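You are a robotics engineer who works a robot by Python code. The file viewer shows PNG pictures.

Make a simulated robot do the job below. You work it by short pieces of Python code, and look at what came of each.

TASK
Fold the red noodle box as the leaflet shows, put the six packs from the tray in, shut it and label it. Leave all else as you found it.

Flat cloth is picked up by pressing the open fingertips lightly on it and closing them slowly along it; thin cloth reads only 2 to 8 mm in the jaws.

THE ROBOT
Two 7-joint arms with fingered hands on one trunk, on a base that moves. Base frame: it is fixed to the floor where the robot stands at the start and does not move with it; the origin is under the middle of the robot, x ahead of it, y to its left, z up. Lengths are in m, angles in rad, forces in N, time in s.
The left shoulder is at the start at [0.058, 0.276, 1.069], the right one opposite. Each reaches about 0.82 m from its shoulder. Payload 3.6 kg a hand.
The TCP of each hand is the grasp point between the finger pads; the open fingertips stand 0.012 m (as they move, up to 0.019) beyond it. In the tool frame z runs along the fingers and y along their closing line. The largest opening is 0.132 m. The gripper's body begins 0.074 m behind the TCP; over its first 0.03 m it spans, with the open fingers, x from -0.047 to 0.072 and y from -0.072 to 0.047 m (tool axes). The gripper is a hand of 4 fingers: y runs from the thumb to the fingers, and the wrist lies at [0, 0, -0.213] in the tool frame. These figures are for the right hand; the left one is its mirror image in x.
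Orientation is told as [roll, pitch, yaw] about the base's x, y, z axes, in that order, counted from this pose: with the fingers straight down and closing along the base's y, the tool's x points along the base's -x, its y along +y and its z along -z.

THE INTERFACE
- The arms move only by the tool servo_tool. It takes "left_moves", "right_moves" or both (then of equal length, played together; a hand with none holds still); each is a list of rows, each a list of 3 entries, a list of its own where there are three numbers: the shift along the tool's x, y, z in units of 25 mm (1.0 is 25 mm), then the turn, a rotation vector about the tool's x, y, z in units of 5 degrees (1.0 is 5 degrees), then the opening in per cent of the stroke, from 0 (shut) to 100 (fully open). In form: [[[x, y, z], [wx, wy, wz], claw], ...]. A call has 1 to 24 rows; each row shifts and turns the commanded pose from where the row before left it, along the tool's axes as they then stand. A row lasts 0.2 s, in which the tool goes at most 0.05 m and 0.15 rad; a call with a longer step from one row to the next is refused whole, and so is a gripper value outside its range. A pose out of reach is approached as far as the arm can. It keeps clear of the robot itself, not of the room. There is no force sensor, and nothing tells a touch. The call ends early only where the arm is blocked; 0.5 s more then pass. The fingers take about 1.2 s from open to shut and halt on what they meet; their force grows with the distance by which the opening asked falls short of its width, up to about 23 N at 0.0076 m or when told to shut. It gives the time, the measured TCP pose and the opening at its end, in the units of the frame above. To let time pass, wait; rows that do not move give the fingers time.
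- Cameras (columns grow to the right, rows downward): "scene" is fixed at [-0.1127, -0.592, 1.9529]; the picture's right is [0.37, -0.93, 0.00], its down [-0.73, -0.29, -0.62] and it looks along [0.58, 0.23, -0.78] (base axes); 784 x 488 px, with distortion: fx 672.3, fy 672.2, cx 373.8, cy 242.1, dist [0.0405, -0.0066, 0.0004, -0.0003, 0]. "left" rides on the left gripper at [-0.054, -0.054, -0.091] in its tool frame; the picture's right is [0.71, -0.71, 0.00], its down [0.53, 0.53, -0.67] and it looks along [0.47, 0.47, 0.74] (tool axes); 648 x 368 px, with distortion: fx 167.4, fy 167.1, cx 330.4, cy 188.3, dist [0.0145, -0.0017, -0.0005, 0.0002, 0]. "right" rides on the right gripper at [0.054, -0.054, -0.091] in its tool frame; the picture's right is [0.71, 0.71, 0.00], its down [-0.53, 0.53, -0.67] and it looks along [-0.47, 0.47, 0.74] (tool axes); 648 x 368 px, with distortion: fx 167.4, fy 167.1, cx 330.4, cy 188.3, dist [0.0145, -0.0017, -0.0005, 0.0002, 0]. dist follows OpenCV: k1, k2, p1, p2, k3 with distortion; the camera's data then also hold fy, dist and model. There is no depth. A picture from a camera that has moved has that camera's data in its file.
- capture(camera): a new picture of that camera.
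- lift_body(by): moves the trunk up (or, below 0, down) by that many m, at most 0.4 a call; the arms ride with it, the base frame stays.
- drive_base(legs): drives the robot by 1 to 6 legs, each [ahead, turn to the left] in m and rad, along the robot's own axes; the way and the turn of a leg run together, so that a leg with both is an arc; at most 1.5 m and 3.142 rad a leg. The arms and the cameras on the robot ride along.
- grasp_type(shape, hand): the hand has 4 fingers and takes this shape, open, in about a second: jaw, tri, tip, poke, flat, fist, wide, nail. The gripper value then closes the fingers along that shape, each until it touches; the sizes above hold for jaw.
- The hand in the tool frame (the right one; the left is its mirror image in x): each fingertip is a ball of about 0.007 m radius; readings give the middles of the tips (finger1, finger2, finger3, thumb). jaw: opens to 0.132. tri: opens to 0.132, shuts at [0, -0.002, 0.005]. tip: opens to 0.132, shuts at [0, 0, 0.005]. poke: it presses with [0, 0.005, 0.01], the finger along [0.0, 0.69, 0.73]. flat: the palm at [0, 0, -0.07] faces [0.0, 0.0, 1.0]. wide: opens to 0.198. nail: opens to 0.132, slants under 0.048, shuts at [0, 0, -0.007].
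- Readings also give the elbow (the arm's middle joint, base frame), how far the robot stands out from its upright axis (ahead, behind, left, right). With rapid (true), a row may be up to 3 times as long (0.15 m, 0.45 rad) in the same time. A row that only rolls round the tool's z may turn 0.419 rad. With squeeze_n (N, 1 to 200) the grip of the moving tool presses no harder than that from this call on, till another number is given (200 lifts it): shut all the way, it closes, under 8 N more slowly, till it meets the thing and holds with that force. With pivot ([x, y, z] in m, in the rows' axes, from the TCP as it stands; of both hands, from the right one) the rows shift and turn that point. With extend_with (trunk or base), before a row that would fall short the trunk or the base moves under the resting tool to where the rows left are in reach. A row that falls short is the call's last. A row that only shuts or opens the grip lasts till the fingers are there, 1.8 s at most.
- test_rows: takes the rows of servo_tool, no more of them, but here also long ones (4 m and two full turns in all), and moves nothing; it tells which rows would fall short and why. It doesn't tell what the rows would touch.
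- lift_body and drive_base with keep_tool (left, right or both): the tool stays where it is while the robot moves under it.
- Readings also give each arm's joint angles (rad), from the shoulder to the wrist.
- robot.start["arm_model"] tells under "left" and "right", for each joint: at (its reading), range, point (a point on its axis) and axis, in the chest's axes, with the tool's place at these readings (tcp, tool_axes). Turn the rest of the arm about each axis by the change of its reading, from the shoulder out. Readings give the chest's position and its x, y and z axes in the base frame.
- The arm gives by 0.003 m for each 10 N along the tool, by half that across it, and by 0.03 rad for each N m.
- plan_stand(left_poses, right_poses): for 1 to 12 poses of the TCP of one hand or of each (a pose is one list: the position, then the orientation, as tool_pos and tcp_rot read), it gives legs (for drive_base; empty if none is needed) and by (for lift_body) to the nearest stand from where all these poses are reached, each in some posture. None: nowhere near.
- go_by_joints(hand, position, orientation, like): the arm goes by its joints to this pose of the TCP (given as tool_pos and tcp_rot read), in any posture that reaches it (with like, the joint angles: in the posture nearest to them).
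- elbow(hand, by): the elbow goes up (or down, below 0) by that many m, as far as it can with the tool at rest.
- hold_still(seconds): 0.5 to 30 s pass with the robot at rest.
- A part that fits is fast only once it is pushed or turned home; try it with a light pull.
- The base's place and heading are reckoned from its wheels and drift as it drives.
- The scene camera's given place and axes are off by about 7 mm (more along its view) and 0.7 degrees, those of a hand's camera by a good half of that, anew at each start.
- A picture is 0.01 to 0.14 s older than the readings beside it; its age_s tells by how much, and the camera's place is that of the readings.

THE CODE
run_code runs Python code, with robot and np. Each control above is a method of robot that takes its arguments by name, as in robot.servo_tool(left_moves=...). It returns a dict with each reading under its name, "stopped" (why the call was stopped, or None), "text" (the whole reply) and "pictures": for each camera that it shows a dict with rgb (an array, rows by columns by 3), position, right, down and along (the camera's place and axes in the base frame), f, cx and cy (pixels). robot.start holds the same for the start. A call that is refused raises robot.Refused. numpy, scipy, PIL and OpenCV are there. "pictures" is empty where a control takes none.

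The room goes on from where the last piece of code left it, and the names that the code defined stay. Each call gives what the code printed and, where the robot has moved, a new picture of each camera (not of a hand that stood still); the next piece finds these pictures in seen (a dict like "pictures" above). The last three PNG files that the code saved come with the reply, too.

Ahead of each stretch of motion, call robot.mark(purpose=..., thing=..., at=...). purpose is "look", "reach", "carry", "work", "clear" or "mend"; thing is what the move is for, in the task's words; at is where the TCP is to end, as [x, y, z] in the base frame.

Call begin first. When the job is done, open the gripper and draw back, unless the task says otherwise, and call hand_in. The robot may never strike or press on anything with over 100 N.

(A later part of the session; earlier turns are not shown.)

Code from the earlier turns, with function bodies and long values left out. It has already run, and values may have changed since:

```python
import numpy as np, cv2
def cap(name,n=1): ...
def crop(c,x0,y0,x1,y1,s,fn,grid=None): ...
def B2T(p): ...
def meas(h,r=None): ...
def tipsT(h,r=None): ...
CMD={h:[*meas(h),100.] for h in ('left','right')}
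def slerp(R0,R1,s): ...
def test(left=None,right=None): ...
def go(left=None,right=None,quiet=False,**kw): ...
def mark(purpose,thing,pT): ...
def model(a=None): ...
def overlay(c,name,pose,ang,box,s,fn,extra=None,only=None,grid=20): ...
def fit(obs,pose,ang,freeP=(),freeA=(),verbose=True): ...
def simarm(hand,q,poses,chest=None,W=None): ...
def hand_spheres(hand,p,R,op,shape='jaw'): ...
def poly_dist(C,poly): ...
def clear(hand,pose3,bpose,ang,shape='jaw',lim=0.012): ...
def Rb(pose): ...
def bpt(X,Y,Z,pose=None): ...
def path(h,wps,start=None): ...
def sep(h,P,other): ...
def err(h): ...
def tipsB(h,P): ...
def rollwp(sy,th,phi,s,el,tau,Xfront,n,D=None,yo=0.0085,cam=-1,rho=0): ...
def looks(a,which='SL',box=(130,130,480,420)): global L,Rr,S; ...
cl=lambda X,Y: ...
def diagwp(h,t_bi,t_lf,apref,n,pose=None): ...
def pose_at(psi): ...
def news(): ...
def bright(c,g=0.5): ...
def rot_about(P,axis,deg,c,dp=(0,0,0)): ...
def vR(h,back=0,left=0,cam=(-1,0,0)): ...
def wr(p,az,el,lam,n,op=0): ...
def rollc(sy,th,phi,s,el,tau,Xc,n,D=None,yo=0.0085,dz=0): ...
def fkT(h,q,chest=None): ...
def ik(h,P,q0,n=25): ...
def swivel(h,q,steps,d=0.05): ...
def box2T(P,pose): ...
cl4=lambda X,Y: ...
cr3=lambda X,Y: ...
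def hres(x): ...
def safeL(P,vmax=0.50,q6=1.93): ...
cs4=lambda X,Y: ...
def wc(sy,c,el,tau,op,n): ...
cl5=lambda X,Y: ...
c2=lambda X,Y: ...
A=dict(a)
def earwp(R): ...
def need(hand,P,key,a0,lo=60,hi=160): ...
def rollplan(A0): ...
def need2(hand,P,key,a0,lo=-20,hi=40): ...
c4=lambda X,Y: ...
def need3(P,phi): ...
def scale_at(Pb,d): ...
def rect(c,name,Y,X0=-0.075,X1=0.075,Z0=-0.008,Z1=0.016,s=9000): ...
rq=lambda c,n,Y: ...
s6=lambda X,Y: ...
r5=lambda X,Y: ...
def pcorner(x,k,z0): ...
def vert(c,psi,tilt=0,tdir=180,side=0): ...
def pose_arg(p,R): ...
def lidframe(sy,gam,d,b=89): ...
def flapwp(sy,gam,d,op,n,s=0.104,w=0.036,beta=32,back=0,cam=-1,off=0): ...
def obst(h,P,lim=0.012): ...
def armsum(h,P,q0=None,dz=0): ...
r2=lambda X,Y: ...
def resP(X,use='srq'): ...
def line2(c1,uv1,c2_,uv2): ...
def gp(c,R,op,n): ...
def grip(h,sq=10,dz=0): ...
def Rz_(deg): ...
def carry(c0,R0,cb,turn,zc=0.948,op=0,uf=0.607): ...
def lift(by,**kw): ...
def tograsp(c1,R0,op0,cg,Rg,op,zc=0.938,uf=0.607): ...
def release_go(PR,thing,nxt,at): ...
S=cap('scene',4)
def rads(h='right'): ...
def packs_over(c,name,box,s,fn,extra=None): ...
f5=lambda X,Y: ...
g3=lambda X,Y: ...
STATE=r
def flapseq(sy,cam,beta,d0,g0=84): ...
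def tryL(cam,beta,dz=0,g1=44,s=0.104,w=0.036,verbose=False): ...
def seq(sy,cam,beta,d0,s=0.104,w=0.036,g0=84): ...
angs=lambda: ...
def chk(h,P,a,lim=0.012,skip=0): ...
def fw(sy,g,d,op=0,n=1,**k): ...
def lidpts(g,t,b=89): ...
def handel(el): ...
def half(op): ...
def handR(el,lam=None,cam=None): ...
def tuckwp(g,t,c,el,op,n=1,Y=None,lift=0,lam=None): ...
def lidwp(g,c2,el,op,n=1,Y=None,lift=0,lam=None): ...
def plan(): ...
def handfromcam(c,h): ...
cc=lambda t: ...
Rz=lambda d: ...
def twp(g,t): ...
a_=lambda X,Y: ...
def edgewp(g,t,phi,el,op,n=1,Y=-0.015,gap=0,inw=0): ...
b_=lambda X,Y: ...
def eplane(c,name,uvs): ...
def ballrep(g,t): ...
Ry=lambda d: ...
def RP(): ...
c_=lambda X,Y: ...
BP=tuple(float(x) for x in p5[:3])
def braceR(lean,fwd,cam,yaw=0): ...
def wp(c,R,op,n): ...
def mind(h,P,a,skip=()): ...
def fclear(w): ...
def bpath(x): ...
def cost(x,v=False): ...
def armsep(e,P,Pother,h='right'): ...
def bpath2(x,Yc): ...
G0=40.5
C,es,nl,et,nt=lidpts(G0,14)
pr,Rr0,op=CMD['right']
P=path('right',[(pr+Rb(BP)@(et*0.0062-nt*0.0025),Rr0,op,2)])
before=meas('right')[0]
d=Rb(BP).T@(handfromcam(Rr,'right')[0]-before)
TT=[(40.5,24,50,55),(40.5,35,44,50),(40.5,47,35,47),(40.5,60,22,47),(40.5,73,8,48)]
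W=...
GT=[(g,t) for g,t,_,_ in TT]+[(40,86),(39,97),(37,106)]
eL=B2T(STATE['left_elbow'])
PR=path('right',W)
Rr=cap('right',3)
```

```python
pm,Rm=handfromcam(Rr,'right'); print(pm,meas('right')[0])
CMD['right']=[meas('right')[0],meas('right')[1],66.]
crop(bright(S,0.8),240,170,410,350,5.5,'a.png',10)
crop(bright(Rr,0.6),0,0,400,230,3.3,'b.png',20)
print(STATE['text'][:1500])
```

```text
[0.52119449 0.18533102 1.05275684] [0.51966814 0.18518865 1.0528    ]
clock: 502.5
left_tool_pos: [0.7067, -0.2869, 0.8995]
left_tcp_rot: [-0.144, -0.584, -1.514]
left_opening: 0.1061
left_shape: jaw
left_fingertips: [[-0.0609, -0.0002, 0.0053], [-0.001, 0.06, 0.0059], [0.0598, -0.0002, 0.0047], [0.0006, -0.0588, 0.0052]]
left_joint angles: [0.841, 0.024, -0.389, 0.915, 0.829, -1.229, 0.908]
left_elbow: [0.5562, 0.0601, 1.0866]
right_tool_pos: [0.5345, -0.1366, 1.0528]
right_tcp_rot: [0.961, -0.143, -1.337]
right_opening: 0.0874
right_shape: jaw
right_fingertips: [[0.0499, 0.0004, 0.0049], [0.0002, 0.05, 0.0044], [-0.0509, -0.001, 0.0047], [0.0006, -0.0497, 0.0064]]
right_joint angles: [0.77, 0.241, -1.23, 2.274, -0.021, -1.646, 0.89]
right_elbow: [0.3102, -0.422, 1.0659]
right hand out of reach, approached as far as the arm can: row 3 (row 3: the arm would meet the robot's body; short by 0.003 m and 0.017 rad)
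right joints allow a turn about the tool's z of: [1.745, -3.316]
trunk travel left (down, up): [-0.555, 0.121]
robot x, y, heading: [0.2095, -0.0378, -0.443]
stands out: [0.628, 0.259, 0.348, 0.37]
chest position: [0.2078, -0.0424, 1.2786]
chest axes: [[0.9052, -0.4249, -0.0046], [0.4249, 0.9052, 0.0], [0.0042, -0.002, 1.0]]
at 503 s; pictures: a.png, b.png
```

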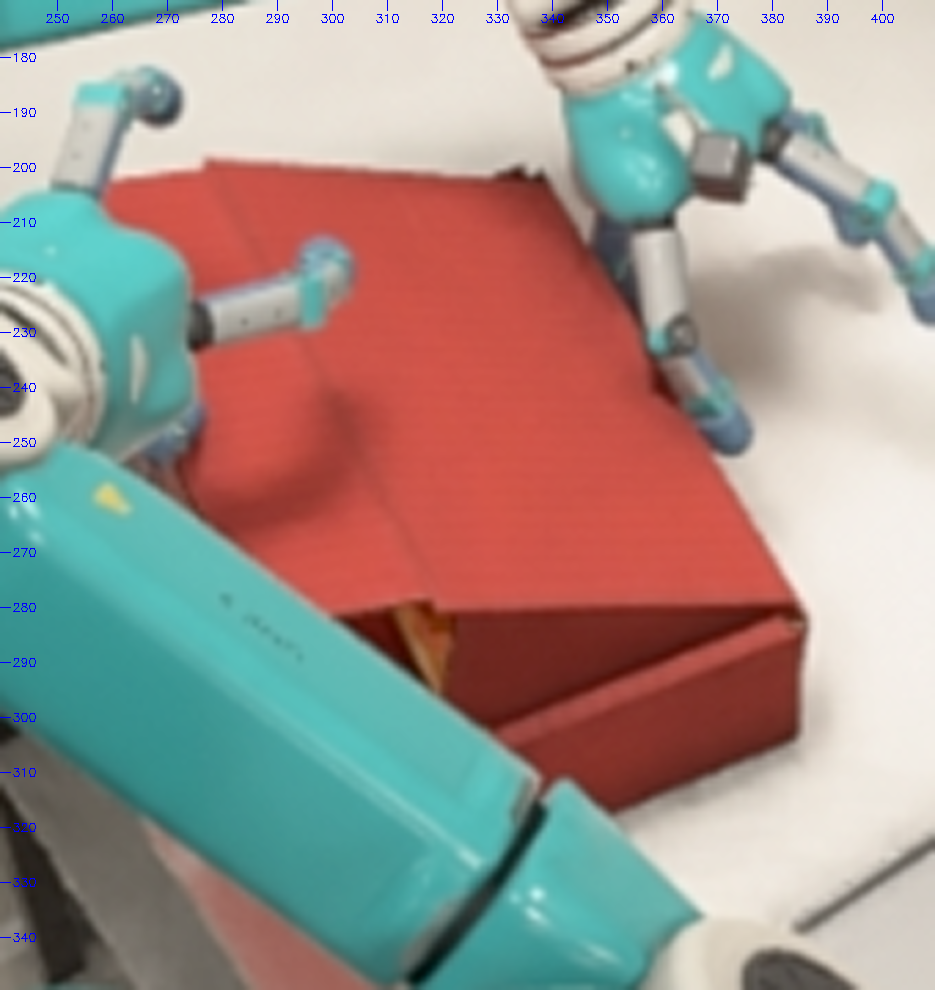

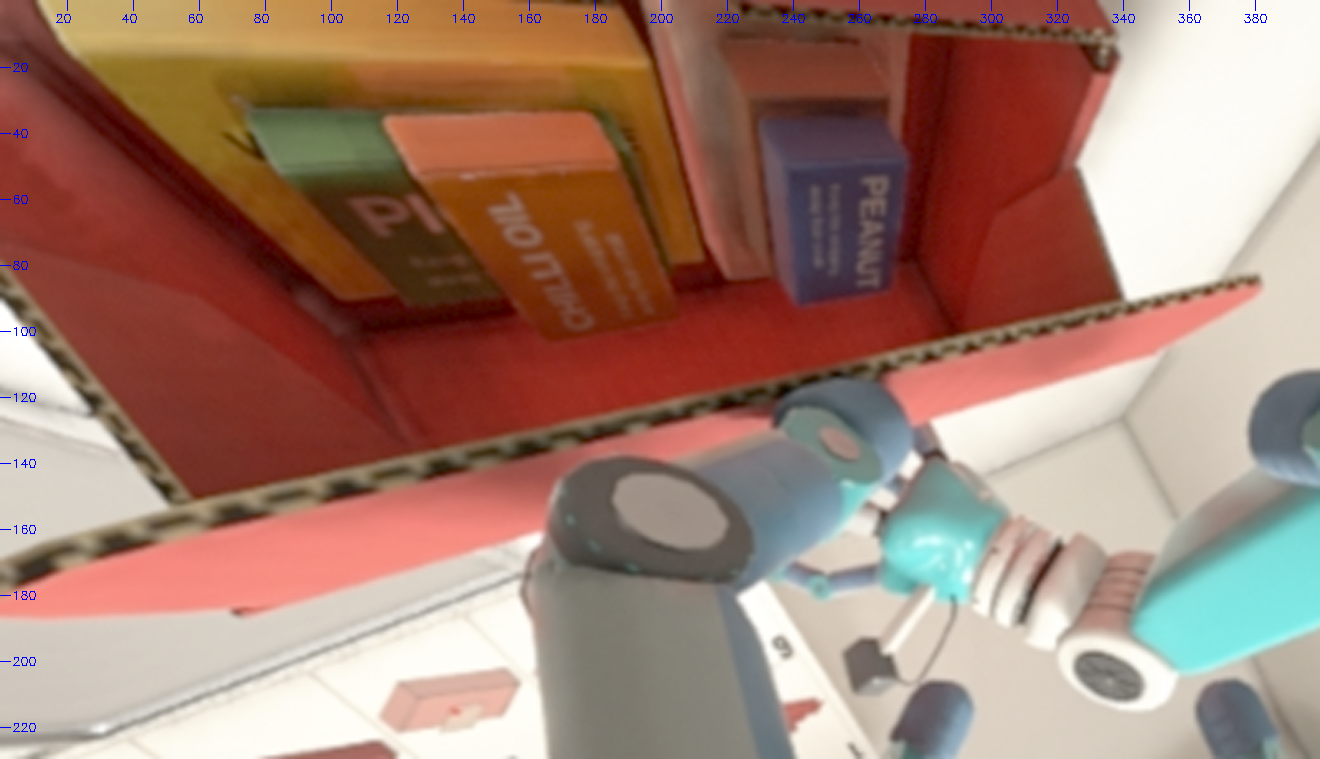

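```python
obs=[(S,'scene','base',1,a_(798,736)),(S,'scene','b',1,a_(805,617)),(S,'scene','b',2,a_(543,177)),(S,'scene','l',2,a_(208,161)),(S,'scene','l',1,a_(437,610)),
 (Rr,'right','l',1,b_(235,612)),(Rr,'right','l',2,b_(1168,346)),(Rr,'right','dL',4,b_(1076,170)),(Rr,'right','t',('e',3),b_(400,473)),(Rr,'right','t',('e',3),b_(1150,302)),(Rr,'right','f',('e',4),b_(900,19))]
p5,a5=fit(obs,list(BP)+[0,0],A,(0,1,2),('l','t','f','dL'))
BP=tuple(float(x) for x in p5[:3]); A.update(l=a5['l'],t=a5['t']); G0=91-a5['l']; print(G0); ballrep(G0,A['t'])
def pinchwp(g,t,c,Y,lam,th,op,n=1,off=0,cam='front'):
    C,es,nl,et,nt=lidpts(g,t); R,f,rt=handR(g-t+th,lam,cam); p=C+c*et+off*nt+[0,Y,0]
    return (bpt(*p)-R[:,2]*0.005,R,float(op),n)
def cl(w,g,t,lim=0.012): return {k:v for k,v in clear('right',w[:3],BP,dict(A,l=91-g,t=t),lim=lim).items() if k not in ('t','packs') and k[0] not in 'ei'}
for lam,Y,c in ((55,-0.03,0.048),(65,-0.04,0.048),(65,-0.07,0.048),(45,-0.02,0.048)):
    print(lam,Y,c)
    for t,th in ((40,0),(60,0),(75,8),(90,18),(100,25)):
        w=pinchwp(48,t,c,Y,lam,th,3); print('   ',t,th,cl(w,48,t),'wrist',(w[0]-0.213*w[1][:,2]).round(3))
```

```text
pose [ 0.608   0.1613 -8.822   0.      0.    ] {'l': 60.1, 't': 14.2, 'f': 87.2, 'dL': 89.9} res 2.8
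30.891153408796775
ball c,n 0.0559 0.0077 [-0.0991 -0.0124  0.1665] back ball s,n 0.0358 0.0617
55 -0.03 0.048
    40 0 {} wrist [ 0.387 -0.015  1.043]
    60 0 {'f': 'cam 9', 'oR': 'cam 11'} wrist [ 0.389 -0.016  0.983]
    75 8 {'f': 'cam -9', 'oR': 'cam -5'} wrist [ 0.397 -0.017  0.957]
    90 18 {'f': 'cam -17', 'dR': 'f4 9', 'oR': 'cam -19'} wrist [ 0.408 -0.019  0.936]
    100 25 {'f': 'cam -7', 'dR': 'f4 5', 'oR': 'cam -19'} wrist [ 0.417 -0.02   0.925]
65 -0.04 0.048
    40 0 {} wrist [ 0.415 -0.049  1.039]
    60 0 {'f': 'cam 7', 'oR': 'cam 5'} wrist [ 0.416 -0.049  0.99 ]
    75 8 {'f': 'cam -0', 'dR': 'f4 6', 'oR': 'cam -4'} wrist [ 0.424 -0.05   0.967]
    90 18 {'f': 'cam 6', 'dR': 'f4 -3', 'oR': 'cam -4'} wrist [ 0.434 -0.052  0.95 ]
    100 25 {'f': 'body 10', 'dR': 'f4 -8', 'oR': 'cam -4'} wrist [ 0.442 -0.053  0.94 ]
65 -0.07 0.048
    40 0 {} wrist [ 0.41  -0.079  1.039]
    60 0 {'dR': 'f4 9'} wrist [ 0.412 -0.079  0.99 ]
    75 8 {'dR': 'f4 -1'} wrist [ 0.419 -0.08   0.967]
    90 18 {'dR': 'f4 -9'} wrist [ 0.429 -0.082  0.95 ]
    100 25 {'dR': 'f4 -9'} wrist [ 0.437 -0.083  0.94 ]
45 -0.02 0.048
    40 0 {} wrist [0.364 0.023 1.047]
    60 0 {} wrist [0.366 0.023 0.977]
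    75 8 {'f': 'cam 4'} wrist [0.375 0.021 0.947]
    90 18 {'f': 'cam -11', 'oR': 'cam 5'} wrist [0.387 0.019 0.924]
    100 25 {'f': 'cam -19', 'oR': 'cam 2'} wrist [0.397 0.018 0.911]
at 503 s; pictures: none, as the robot has not moved
```

```python
eL=B2T(STATE['left_elbow'])
for lam,Y,c in ((55,-0.02,0.047),(60,-0.015,0.047),(62,-0.005,0.047)):
    print(lam,Y,c)
    for g,t,th in ((44,10,0),(46,40,0),(48,60,3),(48,75,10),(48,90,18),(47,100,25)):
        w=pinchwp(g,t,c,Y,lam,th,3,cam='right'); print('   ',t,th,cl(w,g,t),'wrist',(w[0]-0.213*w[1][:,2]).round(3),armsep(eL,CMD['left'],w)[0])
def f4wp(g,t,c,Y,el,lam,rho,op,n=1,lift=0):
    """thumb ball on the tuck's outer face; rho: roll from camera-front (0) to camera-right (90)"""
    C,es,nl,et,nt=lidpts(g,t); R,f,rt=handR(el,lam,'front'); R2,_,_=handR(el,lam,'right'); R=slerp(R,R2,rho/90)
    p=bpt(*(C+c*et+(0.008+lift)*nt+[0,Y,0])); r=0.007+0.066*op/100
    return (p-R@np.array([0,-r,0.005]),R,float(op),n)
lam,Y,c=60,-0.015,0.047
W=[f4wp(36,11,0.056,-0.013,56,46,22,55),f4wp(41,9,0.055,-0.014,58,53,50,40),f4wp(44,9,0.053,-0.016,52,58,75,30),f4wp(44,9,0.050,-0.017,42,60,90,22)]
W+=[pinchwp(44,9,c,Y,lam,0,3,2,cam='right')]+[pinchwp(g,t,c,Y,lam,th,3,cam='right') for g,t,th in ((45,25,0),(46,40,0),(48,60,3),(48,75,10),(48,90,18))]
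PR=path('right',W); armsum('right',PR)
for (q,e),p in zip(simarm('right',STATE['right_joint angles'],PR),PR): print(q.round(2),e.round(3),(p[0]-0.213*p[1][:,2]).round(3))
test(None,PR)
```

```text
55 -0.02 0.047
    10 0 {} wrist [ 0.41  -0.009  1.108] 0.106
    40 0 {} wrist [ 0.385 -0.005  1.034] 0.112
    60 3 {} wrist [ 0.39  -0.006  0.99 ] 0.116
    75 10 {} wrist [ 0.398 -0.007  0.961] 0.121
    90 18 {} wrist [ 0.411 -0.009  0.937] 0.125
    100 25 {'f': 'body 2', 'dR': 'body 9', 'oR': 'body 1'} wrist [ 0.419 -0.01   0.921] 0.128
60 -0.015 0.047
    10 0 {} wrist [ 0.422 -0.016  1.099] 0.102
    40 0 {} wrist [ 0.4   -0.013  1.032] 0.108
    60 3 {} wrist [ 0.405 -0.013  0.992] 0.112
    75 10 {} wrist [ 0.413 -0.015  0.966] 0.117
    90 18 {'dR': 'body 9'} wrist [ 0.424 -0.016  0.943] 0.121
    100 25 {'f': 'body 2', 'dR': 'body 2', 'oR': 'body 3'} wrist [ 0.432 -0.018  0.929] 0.124
62 -0.005 0.047
    10 0 {} wrist [ 0.428 -0.011  1.096] 0.092
    40 0 {} wrist [ 0.408 -0.007  1.031] 0.099
    60 3 {} wrist [ 0.413 -0.008  0.993] 0.103
    75 10 {'dR': 'cam 11'} wrist [ 0.42  -0.009  0.968] 0.109
    90 18 {'dR': 'cam 7'} wrist [ 0.431 -0.011  0.946] 0.113
    100 25 {'f': 'body 2', 'dR': 'body 1', 'oR': 'body 7'} wrist [ 0.439 -0.012  0.932] 0.116
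right 24 q min [ 0.8   0.29 -2.1   1.82 -1.18 -1.58 -0.49] max [ 1.15  0.63 -1.23  2.38  0.18 -1.14  0.83] elbow v -0.255 -0.188 cab 0.25 end [ 1.04  0.4  -2.1   1.82 -1.18 -1.46 -0.49] [ 0.54 -0.21  1.13]
[ 0.8   0.29 -1.23  2.29  0.04 -1.58  0.83] [ 0.504 -0.188  1.075] [0.396 0.061 1.177]
[ 0.84  0.33 -1.23  2.31  0.11 -1.52  0.76] [ 0.514 -0.197  1.087] [0.405 0.054 1.181]
[ 0.88  0.37 -1.23  2.32  0.18 -1.46  0.69] [ 0.524 -0.206  1.1  ] [0.414 0.048 1.186]
[ 0.91  0.42 -1.26  2.33  0.17 -1.41  0.62] [ 0.531 -0.215  1.111] [0.415 0.041 1.183]
[ 0.94  0.46 -1.3   2.35  0.16 -1.35  0.56] [ 0.537 -0.223  1.122] [0.417 0.033 1.179]
[ 0.97  0.5  -1.33  2.36  0.15 -1.29  0.49] [ 0.543 -0.232  1.133] [0.42  0.027 1.177]
[ 1.    0.53 -1.36  2.37  0.14 -1.24  0.42] [ 0.549 -0.239  1.146] [0.423 0.02  1.175]
[ 1.02  0.55 -1.41  2.37  0.09 -1.21  0.35] [ 0.552 -0.243  1.153] [0.422 0.015 1.168]
[ 1.05  0.57 -1.47  2.38  0.03 -1.19  0.28] [ 0.555 -0.246  1.161] [0.421 0.01  1.161]
[ 1.07  0.59 -1.52  2.38 -0.04 -1.16  0.21] [ 0.558 -0.25   1.169] [0.42  0.005 1.154]
[ 1.1   0.61 -1.57  2.38 -0.1  -1.14  0.15] [ 0.56  -0.253  1.177] [ 0.421 -0.001  1.147]
[ 1.12  0.61 -1.62  2.37 -0.18 -1.15  0.07] [ 0.562 -0.251  1.18 ] [ 0.418 -0.003  1.138]
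[ 1.13  0.61 -1.68  2.36 -0.25 -1.16  0.  ] [ 0.563 -0.249  1.183] [ 0.416 -0.006  1.128]
[ 1.15  0.6  -1.73  2.35 -0.33 -1.17 -0.07] [ 0.565 -0.247  1.186] [ 0.415 -0.009  1.118]
[ 1.15  0.62 -1.75  2.33 -0.39 -1.17 -0.09] [ 0.564 -0.251  1.186] [ 0.419 -0.013  1.11 ]
[ 1.14  0.63 -1.77  2.31 -0.44 -1.16 -0.1 ] [ 0.563 -0.255  1.186] [ 0.423 -0.016  1.102]
[ 1.12  0.59 -1.82  2.28 -0.55 -1.23 -0.17] [ 0.561 -0.247  1.175] [ 0.414 -0.015  1.085]
[ 1.11  0.56 -1.87  2.25 -0.65 -1.28 -0.24] [ 0.558 -0.24   1.166] [ 0.407 -0.014  1.067]
[ 1.09  0.53 -1.91  2.2  -0.75 -1.33 -0.29] [ 0.556 -0.234  1.158] [ 0.403 -0.013  1.05 ]
[ 1.08  0.5  -1.95  2.15 -0.84 -1.36 -0.35] [ 0.553 -0.227  1.151] [ 0.4   -0.013  1.032]
[ 1.07  0.48 -1.99  2.09 -0.93 -1.4  -0.39] [ 0.551 -0.222  1.146] [ 0.402 -0.013  1.012]
[ 1.07  0.45 -2.03  2.02 -1.01 -1.42 -0.44] [ 0.549 -0.216  1.141] [ 0.405 -0.013  0.992]
[ 1.05  0.42 -2.07  1.92 -1.11 -1.45 -0.47] [ 0.546 -0.21   1.133] [ 0.413 -0.015  0.966]
[ 1.04  0.4  -2.1   1.82 -1.18 -1.46 -0.49] [ 0.543 -0.205  1.128] [ 0.424 -0.016  0.943]
right 24 every row is in reach
right
at 503 s; pictures: scene
```

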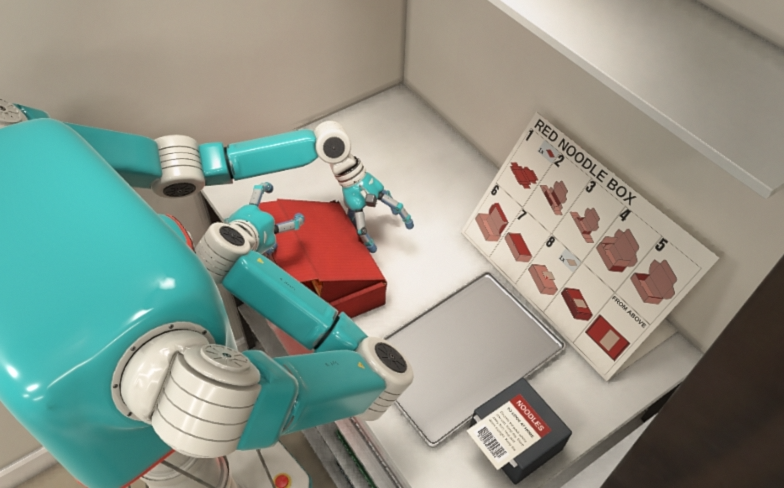

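```python
def fing(w,g,t):
    C,rad,nm=hand_spheres('right',*w[:3]); nm=np.array(nm); M=model(dict(A,l=91-g,t=t)); d=np.minimum(poly_dist(C,box2T(M['t'],BP)),poly_dist(C,box2T(M['l'],BP)))-rad-0.001
    Cc,es,nl,et,nt=lidpts(g,t); tb=tipsB('right',w)
    return {k:round(float(d[nm==k].min()*1000)) for k in ('f1','f2','f3','f4','cam','body')},[(round(float((b-Cc)@et),3),round(float((b-Cc)@nt),3)) for b in tb]
GTs=[(36,11),(41,9),(44,9),(44,9)]
prev=(CMD['right'],(31,14))
for w,gt in zip(W[:4],GTs):
    Pw=path('right',[w],prev[0])
    for i,p in enumerate(Pw):
        s=(i+1)/len(Pw); g=prev[1][0]+(gt[0]-prev[1][0])*s; t=prev[1][1]+(gt[1]-prev[1][1])*s; print(round(g),fing(p,g,t))
    prev=(Pw[-1],gt)
```

```text
33 ({'f1': 35, 'f2': 76, 'f3': 60, 'f4': -1, 'cam': 81, 'body': 61}, [(0.099, 0.023), (0.069, 0.084), (0.026, 0.069), (0.056, 0.007)])
34 ({'f1': 34, 'f2': 69, 'f3': 59, 'f4': -1, 'cam': 76, 'body': 58}, [(0.101, 0.016), (0.079, 0.076), (0.033, 0.067), (0.056, 0.008)])
36 ({'f1': 34, 'f2': 63, 'f3': 57, 'f4': -1, 'cam': 70, 'body': 56}, [(0.103, 0.009), (0.088, 0.067), (0.041, 0.065), (0.056, 0.008)])
37 ({'f1': 30, 'f2': 56, 'f3': 54, 'f4': 0, 'cam': 62, 'body': 51}, [(0.101, 0.002), (0.094, 0.057), (0.048, 0.062), (0.054, 0.008)])
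38 ({'f1': 28, 'f2': 51, 'f3': 50, 'f4': 0, 'cam': 55, 'body': 46}, [(0.098, -0.004), (0.099, 0.046), (0.054, 0.059), (0.054, 0.008)])
40 ({'f1': 26, 'f2': 46, 'f3': 45, 'f4': 0, 'cam': 48, 'body': 42}, [(0.096, -0.009), (0.103, 0.036), (0.061, 0.054), (0.054, 0.008)])
41 ({'f1': 25, 'f2': 42, 'f3': 40, 'f4': -1, 'cam': 43, 'body': 38}, [(0.093, -0.014), (0.105, 0.026), (0.068, 0.048), (0.055, 0.008)])
42 ({'f1': 22, 'f2': 38, 'f3': 36, 'f4': 0, 'cam': 36, 'body': 34}, [(0.087, -0.018), (0.105, 0.017), (0.071, 0.044), (0.054, 0.008)])
42 ({'f1': 20, 'f2': 34, 'f3': 32, 'f4': 0, 'cam': 30, 'body': 29}, [(0.082, -0.021), (0.103, 0.009), (0.075, 0.038), (0.053, 0.009)])
43 ({'f1': 19, 'f2': 31, 'f3': 28, 'f4': 0, 'cam': 26, 'body': 25}, [(0.076, -0.023), (0.101, 0.001), (0.077, 0.033), (0.053, 0.009)])
44 ({'f1': 18, 'f2': 29, 'f3': 23, 'f4': -1, 'cam': 23, 'body': 21}, [(0.072, -0.025), (0.098, -0.006), (0.08, 0.026), (0.053, 0.008)])
44 ({'f1': 16, 'f2': 24, 'f3': 19, 'f4': 0, 'cam': 20, 'body': 18}, [(0.065, -0.024), (0.093, -0.011), (0.079, 0.022), (0.052, 0.009)])
44 ({'f1': 15, 'f2': 20, 'f3': 14, 'f4': 0, 'cam': 17, 'body': 14}, [(0.059, -0.023), (0.086, -0.015), (0.078, 0.016), (0.051, 0.009)])
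44 ({'f1': 14, 'f2': 18, 'f3': 10, 'f4': -1, 'cam': 17, 'body': 11}, [(0.054, -0.022), (0.08, -0.019), (0.076, 0.011), (0.05, 0.008)])
at 503 s; pictures: none, as the robot has not moved
```

```python
for lam,Y,c in ((60,-0.015,0.047),(57,-0.018,0.048),(55,-0.02,0.048),(55,-0.03,0.048)):
    print(lam,Y,c,[fing(pinchwp(g,t,c,Y,lam,th,3,cam='right'),g,t)[0] for g,t,th in ((44,9,0),(48,90,18))],fing(pinchwp(44,9,c,Y,lam,0,3,cam='right'),44,9)[1],cl(pinchwp(48,90,c,Y,lam,18,3,cam='right'),48,90,0.02))
```

```text
60 -0.015 0.047 [{'f1': -2, 'f2': -2, 'f3': -2, 'f4': -2, 'cam': 22, 'body': 2}, {'f1': -1, 'f2': -4, 'f3': -1, 'f4': -4, 'cam': 22, 'body': 1}] [(0.042, -0.006), (0.052, -0.006), (0.052, 0.006), (0.042, 0.006)] {'f': 'body 15', 'dR': 'body 9', 'oR': 'body 14'}
57 -0.018 0.048 [{'f1': -2, 'f2': -2, 'f3': -2, 'f4': -2, 'cam': 25, 'body': 7}, {'f1': -1, 'f2': -4, 'f3': -1, 'f4': -4, 'cam': 25, 'body': 6}] [(0.043, -0.006), (0.053, -0.006), (0.053, 0.006), (0.043, 0.006)] {'f': 'body 15', 'dR': 'body 14', 'oR': 'body 14'}
55 -0.02 0.048 [{'f1': -2, 'f2': -2, 'f3': -2, 'f4': -2, 'cam': 28, 'body': 10}, {'f1': -1, 'f2': -4, 'f3': -1, 'f4': -4, 'cam': 28, 'body': 9}] [(0.043, -0.006), (0.053, -0.006), (0.053, 0.006), (0.043, 0.006)] {'f': 'body 15', 'dR': 'f1 15', 'oR': 'body 14'}
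55 -0.03 0.048 [{'f1': -2, 'f2': -2, 'f3': -2, 'f4': -2, 'cam': 38, 'body': 17}, {'f1': -1, 'f2': -4, 'f3': -1, 'f4': -4, 'cam': 38, 'body': 17}] [(0.043, -0.006), (0.053, -0.006), (0.053, 0.006), (0.043, 0.006)] {'f': 'body 15', 'dR': 'f1 9', 'oR': 'body 14'}
at 503 s; pictures: none, as the robot has not moved
```

```python
lam,Y,c=55,-0.023,0.048
W=[f4wp(36,11,0.056,-0.013,56,45,22,55),f4wp(41,9,0.055,-0.016,58,50,50,42),f4wp(44,9,0.053,-0.019,52,54,75,32),f4wp(44,9,0.050,-0.021,42,55,90,24)]
Wp=[pinchwp(44,9,c,Y,lam,0,3,2,cam='right')]+[pinchwp(g,t,c,Y,lam,th,3,cam='right') for g,t,th in ((45,25,0),(46,40,0),(48,60,3),(48,75,10),(48,90,18))]
test(None,path('right',W+Wp))
PR=path('right',W[:2]); mark('mend','tuck flap',PR[-1][0]); r=go(None,PR)
A.update(l=50,t=9); ballrep(41,9)
looks(A,'S',box=(200,100,480,360)); Rr=cap('right',3); overlay(Rr,'right',BP,A,(0,0,648,368),2,'r.png',extra=tipsT('right'))
```

```text
right 24 every row is in reach
right 
left p [0.7464 0.1569 0.8995] z [ 0.21 -0.52 -0.83] y [ 0.84  0.54 -0.12] open 0.1065 elb [0.428 0.36  1.087] q [ 0.84  0.02 -0.39  0.92  0.83 -1.23  0.91]
right p [0.5166 0.1787 1.0672] z [ 0.46  0.71 -0.54] y [-0.38  0.7   0.6 ] open 0.0532 elb [ 0.553 -0.225  1.148] q [ 1.02  0.5  -1.34  2.36  0.19 -1.32  0.41]
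chest [0.196 0.081 1.278] t 504.4
right joints allow a turn about the tool's z of [2.618, -2.967]
 err right [0.4 0.7 1.3] [ 0.2 -0.2 -0.1]
ball c,n 0.0571 0.0091 [-0.0761 -0.0146  0.2021] back ball s,n 0.0753 0.0369
at 504 s; pictures: scene, right, s.png, r.png
```

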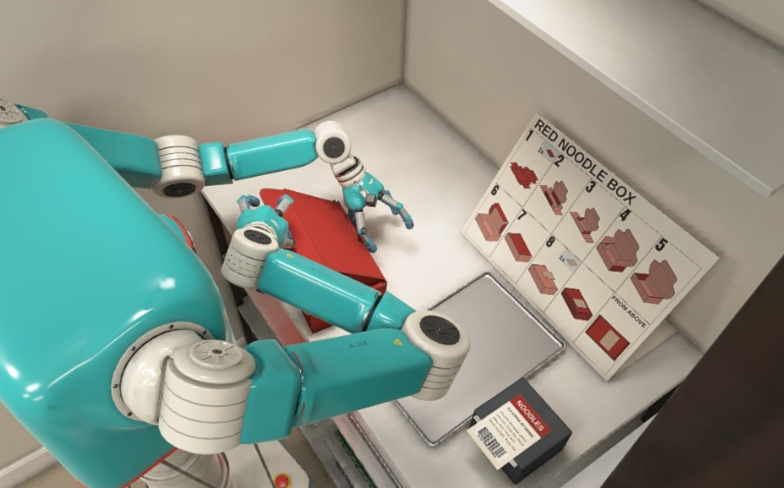

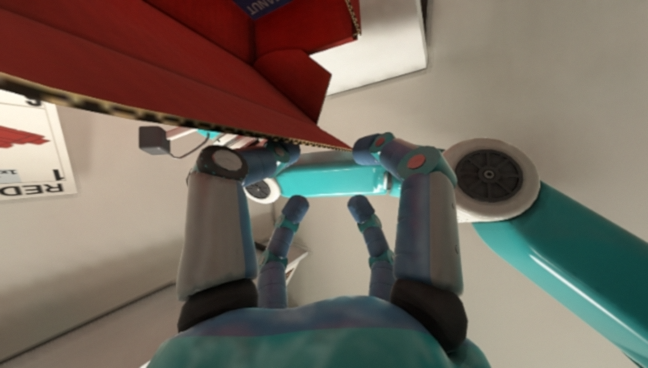

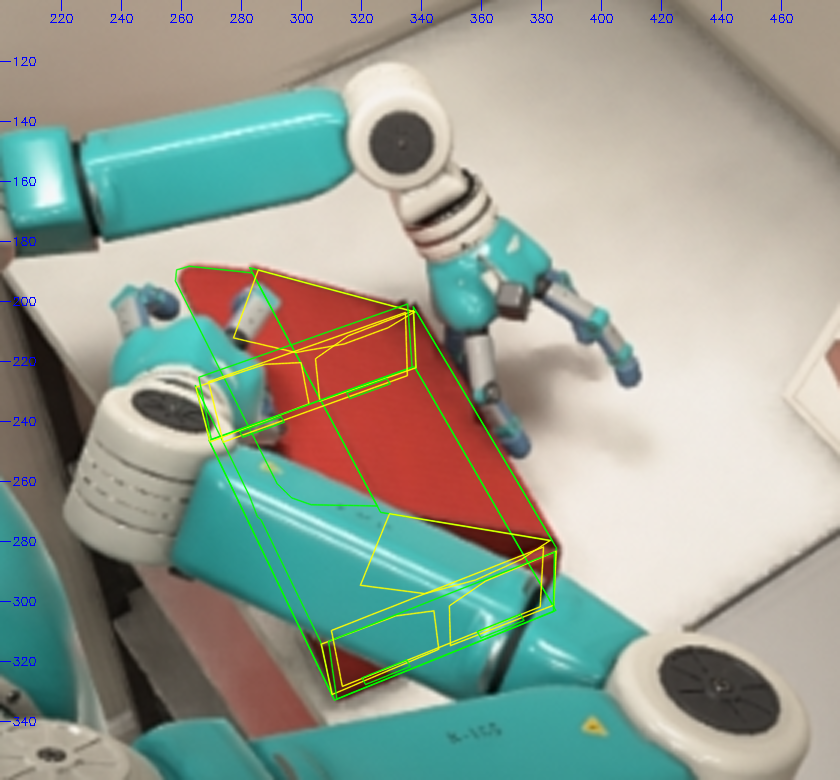

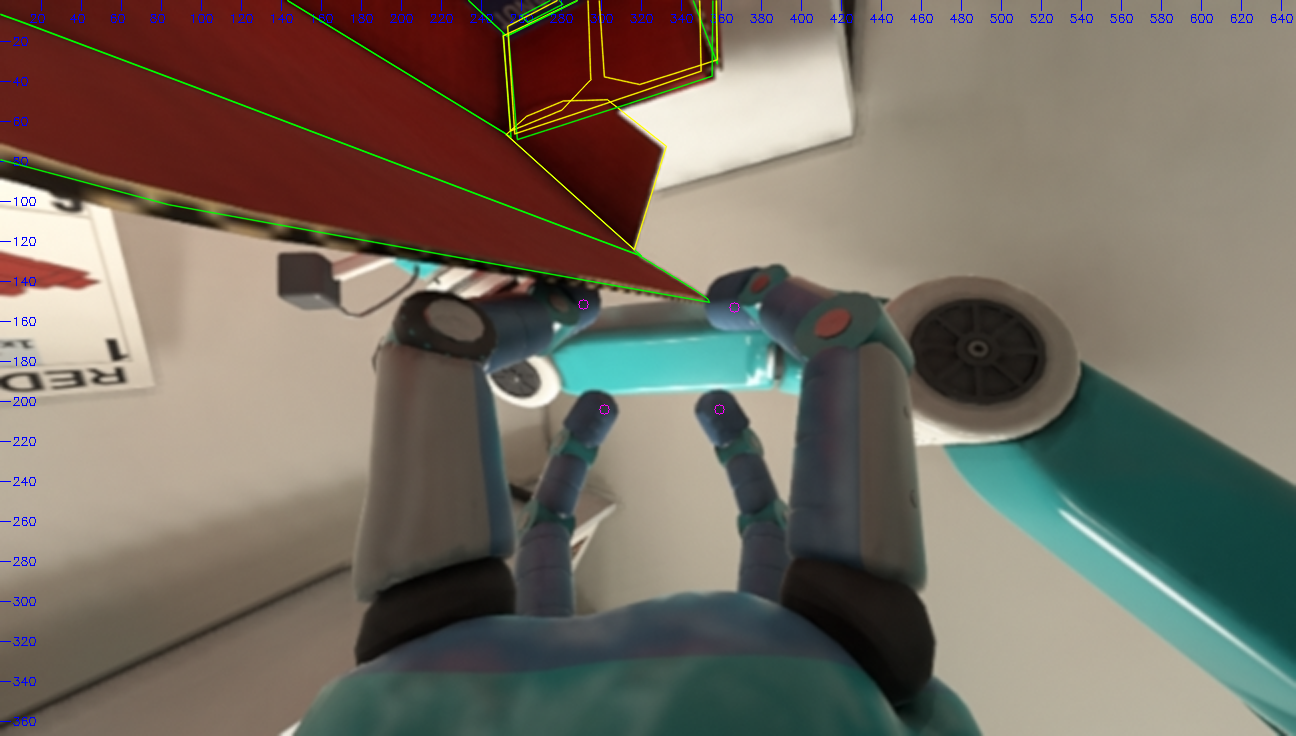

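```python
PR=path('right',W[2:]+[pinchwp(44,9,c,Y,lam,0,12,2,off=0.0,cam='right')])
PR+=[(PR[-1][0],PR[-1][1],0)]
mark('reach','tuck flap',PR[-1][0]); r=go(None,PR,squeeze_n=14)
A.update(l=47,t=9); print(rads('right').round(4),STATE['right_opening'])
looks(A,'S',box=(200,100,480,360)); Rr=cap('right',3); overlay(Rr,'right',BP,A,(0,0,648,368),2,'r.png',extra=tipsT('right'))
```

```text
left p [0.7466 0.1569 0.8994] z [ 0.21 -0.52 -0.83] y [ 0.84  0.54 -0.12] open 0.1065 elb [0.427 0.36  1.088] q [ 0.84  0.02 -0.39  0.91  0.83 -1.23  0.91]
right p [0.5367 0.146  1.0413] z [ 0.59  0.74 -0.33] y [-0.81  0.53 -0.25] open 0.0163 elb [ 0.567 -0.237  1.195] q [ 1.19  0.58 -1.79  2.35 -0.35 -1.31 -0.11]
chest [0.195 0.081 1.28 ] t 507.3
right joints allow a turn about the tool's z of [4.363, -2.269]
 err right [1.  0.9 0. ] [-0.3 -0.   0. ]
[0.008  0.0078 0.0096 0.0105] 0.0163
at 507 s; pictures: scene, right, s.png, r.png
```

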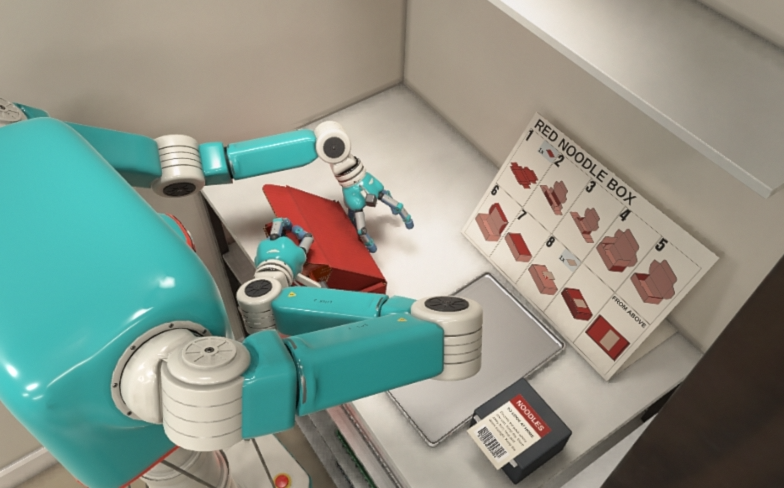

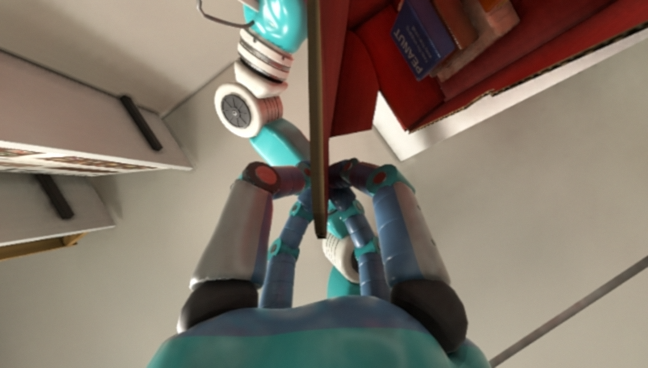

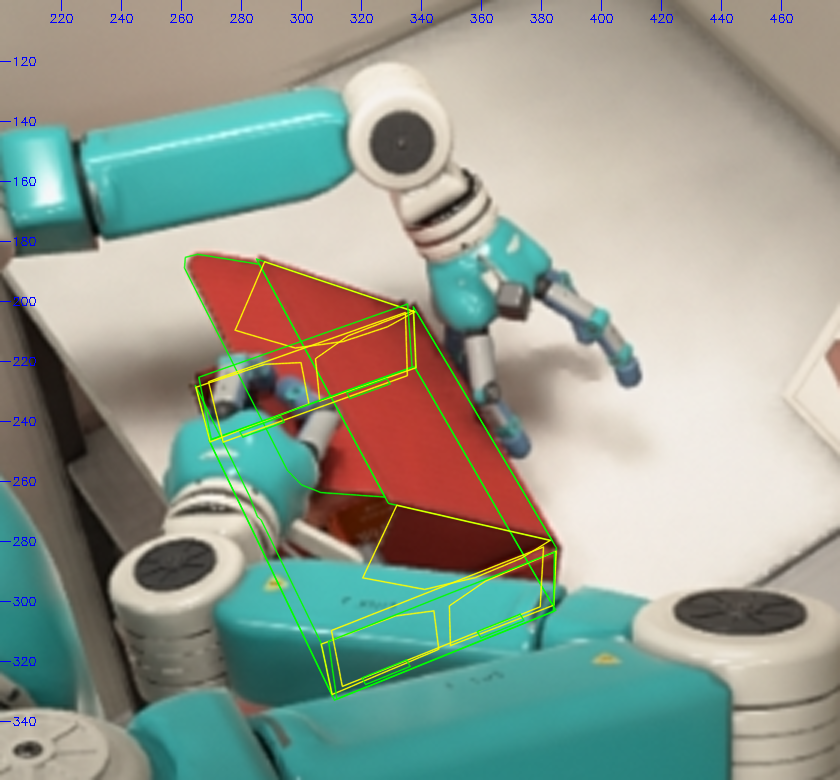

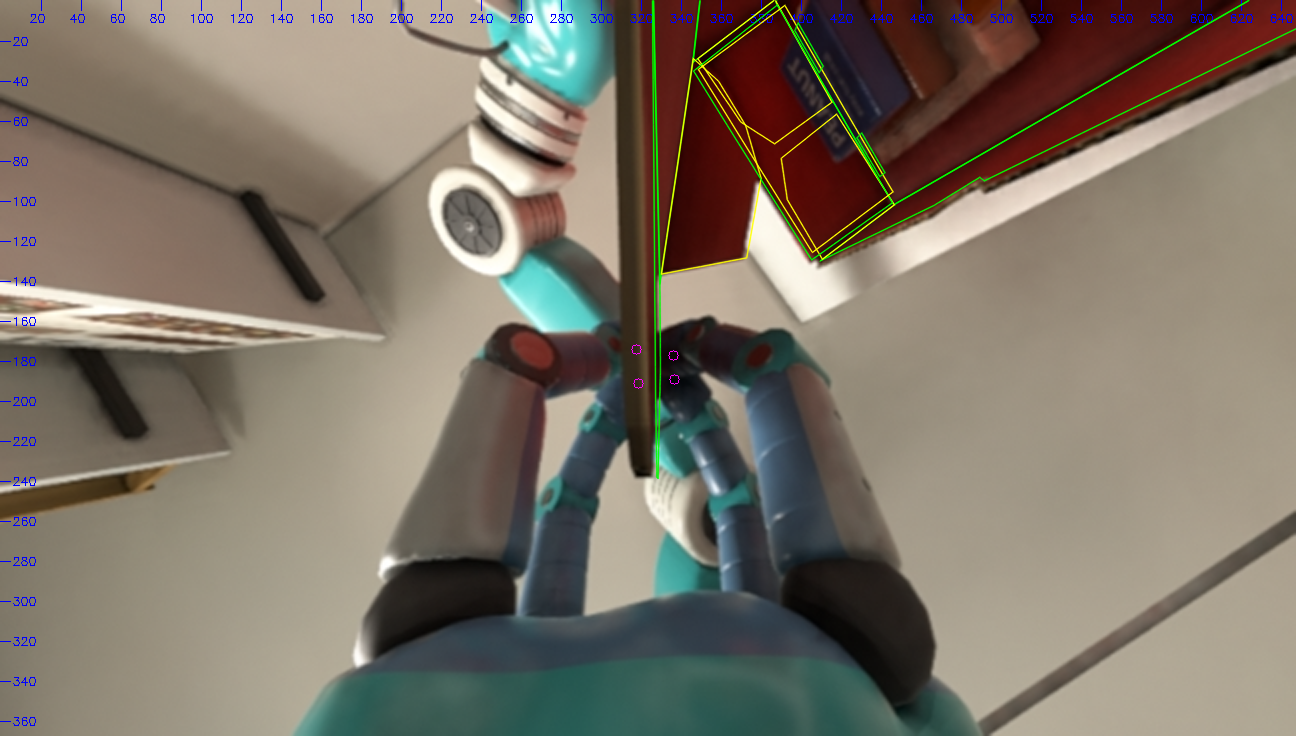

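```python
GTH=((44.5,18,0),(45,27,0),(45.5,36,0),(46,45,1),(47,54,2),(47.5,63,4))
PR=path('right',[pinchwp(g,t,c,Y,lam,th,0,cam='right') for g,t,th in GTH]); print(len(PR))
mark('work','tuck flap',PR[-1][0]); r=go(None,PR)
A.update(l=91-47.5,t=63); print(rads('right').round(4),STATE['right_opening'],'left',err('left')[0].round(1))
looks(A,'SL',box=(200,100,480,360)); Rr=cap('right',3); overlay(Rr,'right',BP,A,(0,0,648,368),2,'r.png',extra=tipsT('right'))
```

```text
9
left p [0.7487 0.1557 0.8999] z [ 0.21 -0.52 -0.83] y [ 0.84  0.53 -0.12] open 0.1061 elb [0.428 0.363 1.087] q [ 0.84  0.02 -0.39  0.91  0.83 -1.23  0.9 ]
right p [0.5317 0.1451 1.005 ] z [0.68 0.73 0.11] y [-0.36  0.47 -0.81] open 0.0154 elb [ 0.553 -0.184  1.143] q [ 1.12  0.36 -2.12  2.   -0.96 -1.64 -0.44]
chest [0.194 0.08  1.278] t 509.6
right joints allow a turn about the tool's z of [3.84, -2.967]
 err right [-3.1 -0.2 -0. ] [0.  0.  0.2]
[0.0067 0.0058 0.0108 0.0088] 0.0154 left [ 0.7  0.7 -0.5]
at 510 s; pictures: scene, right, s.png, l.png, r.png
```

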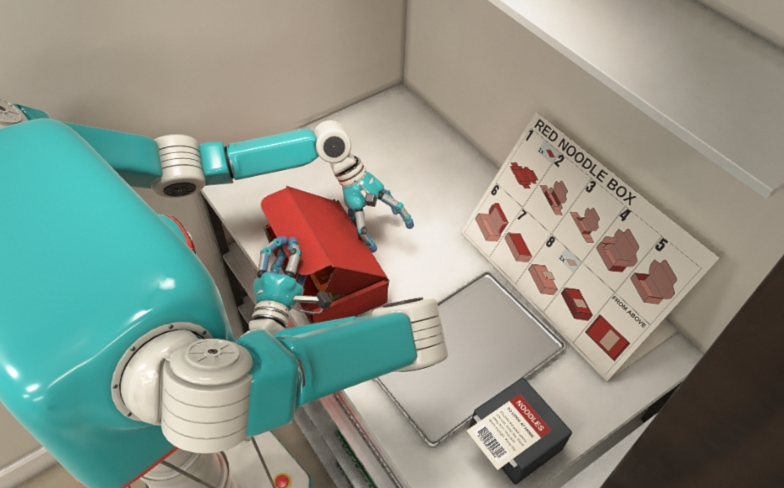

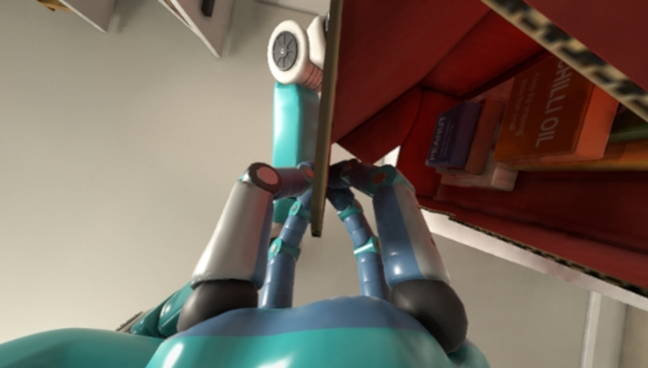

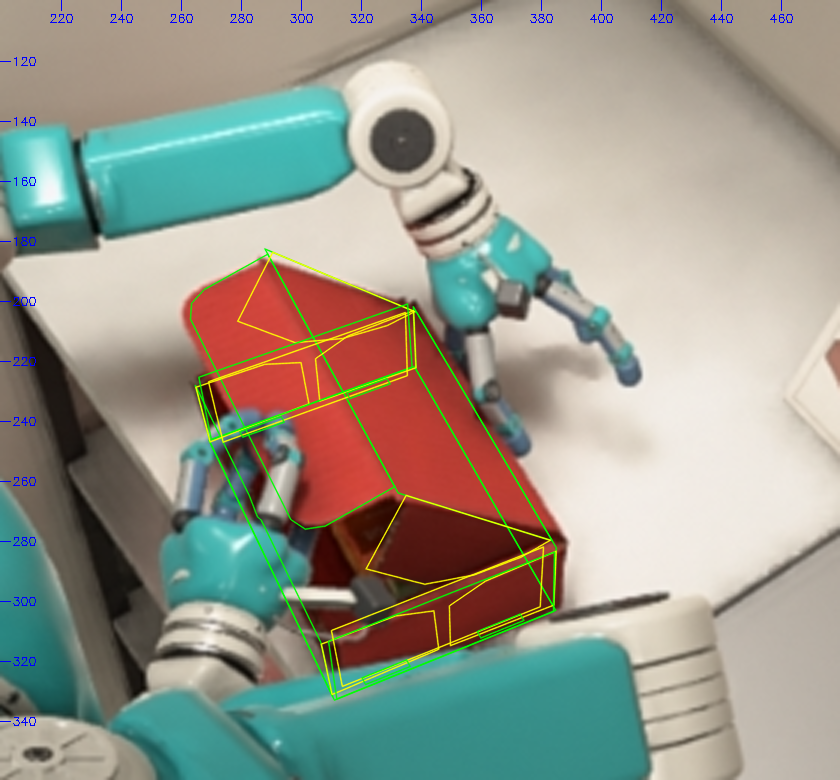

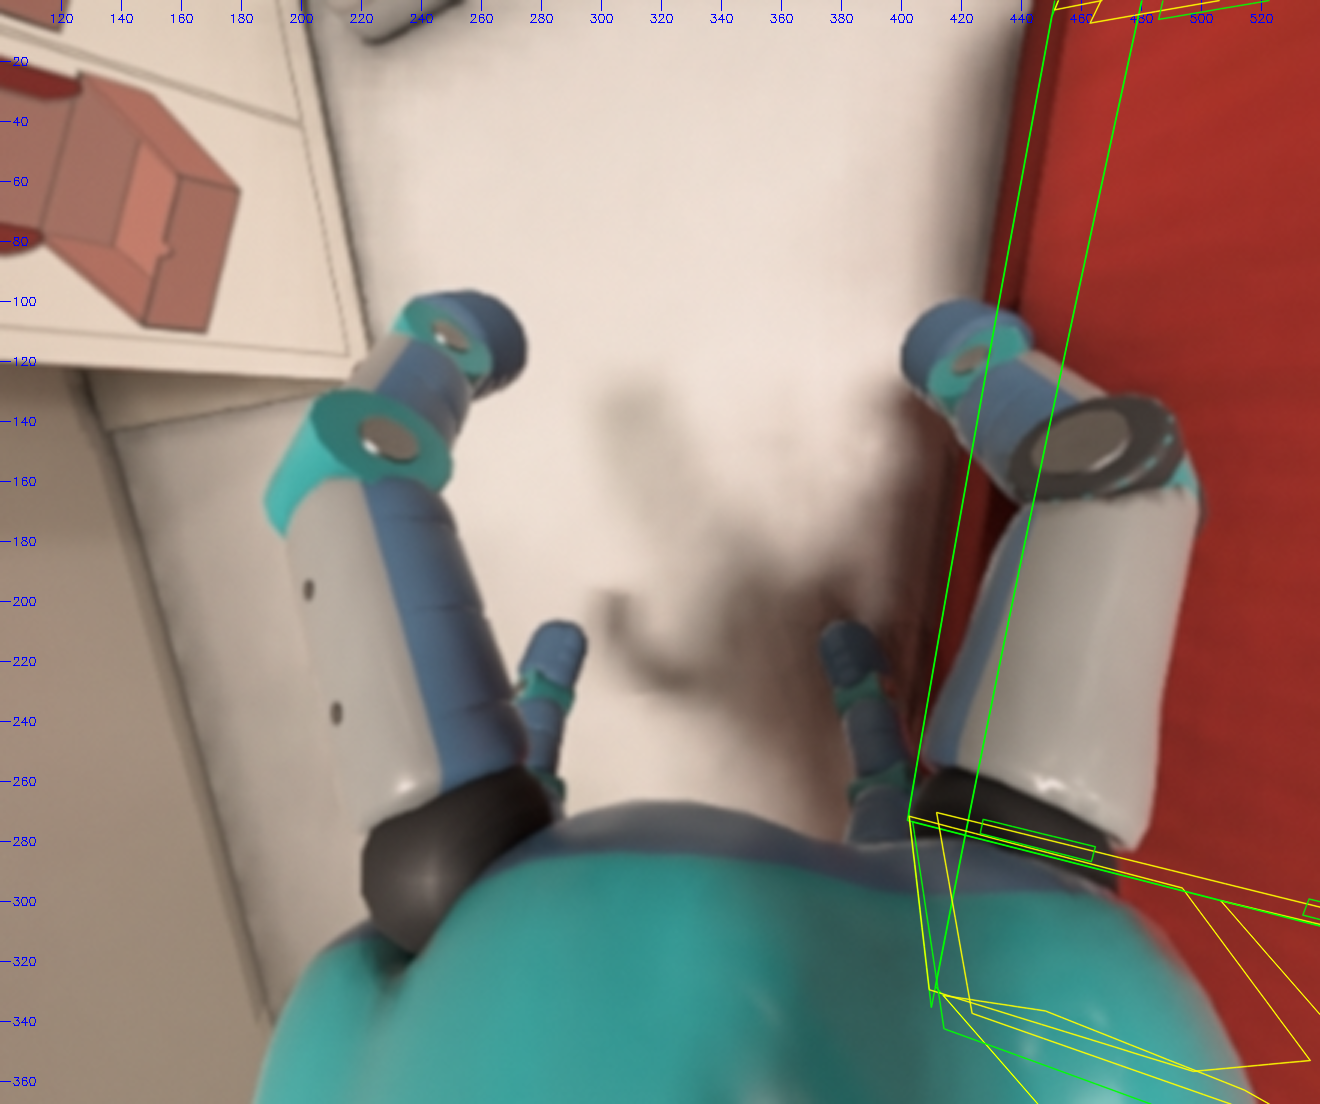

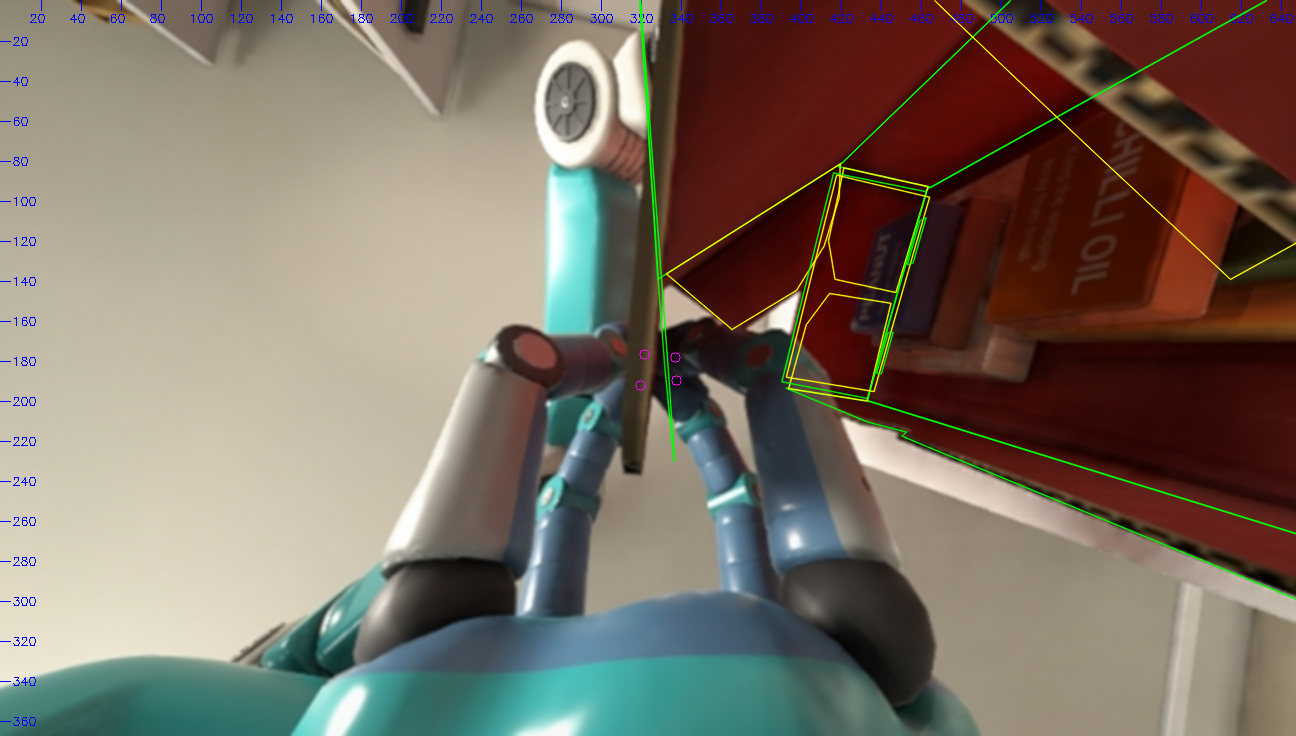

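```python
crop(bright(S,0.8),240,170,410,350,5.5,'a.png',10)
crop(bright(Rr,0.5),280,0,648,320,3.5,'b.png',20)
```

```text
at 510 s; pictures: a.png, b.png
```

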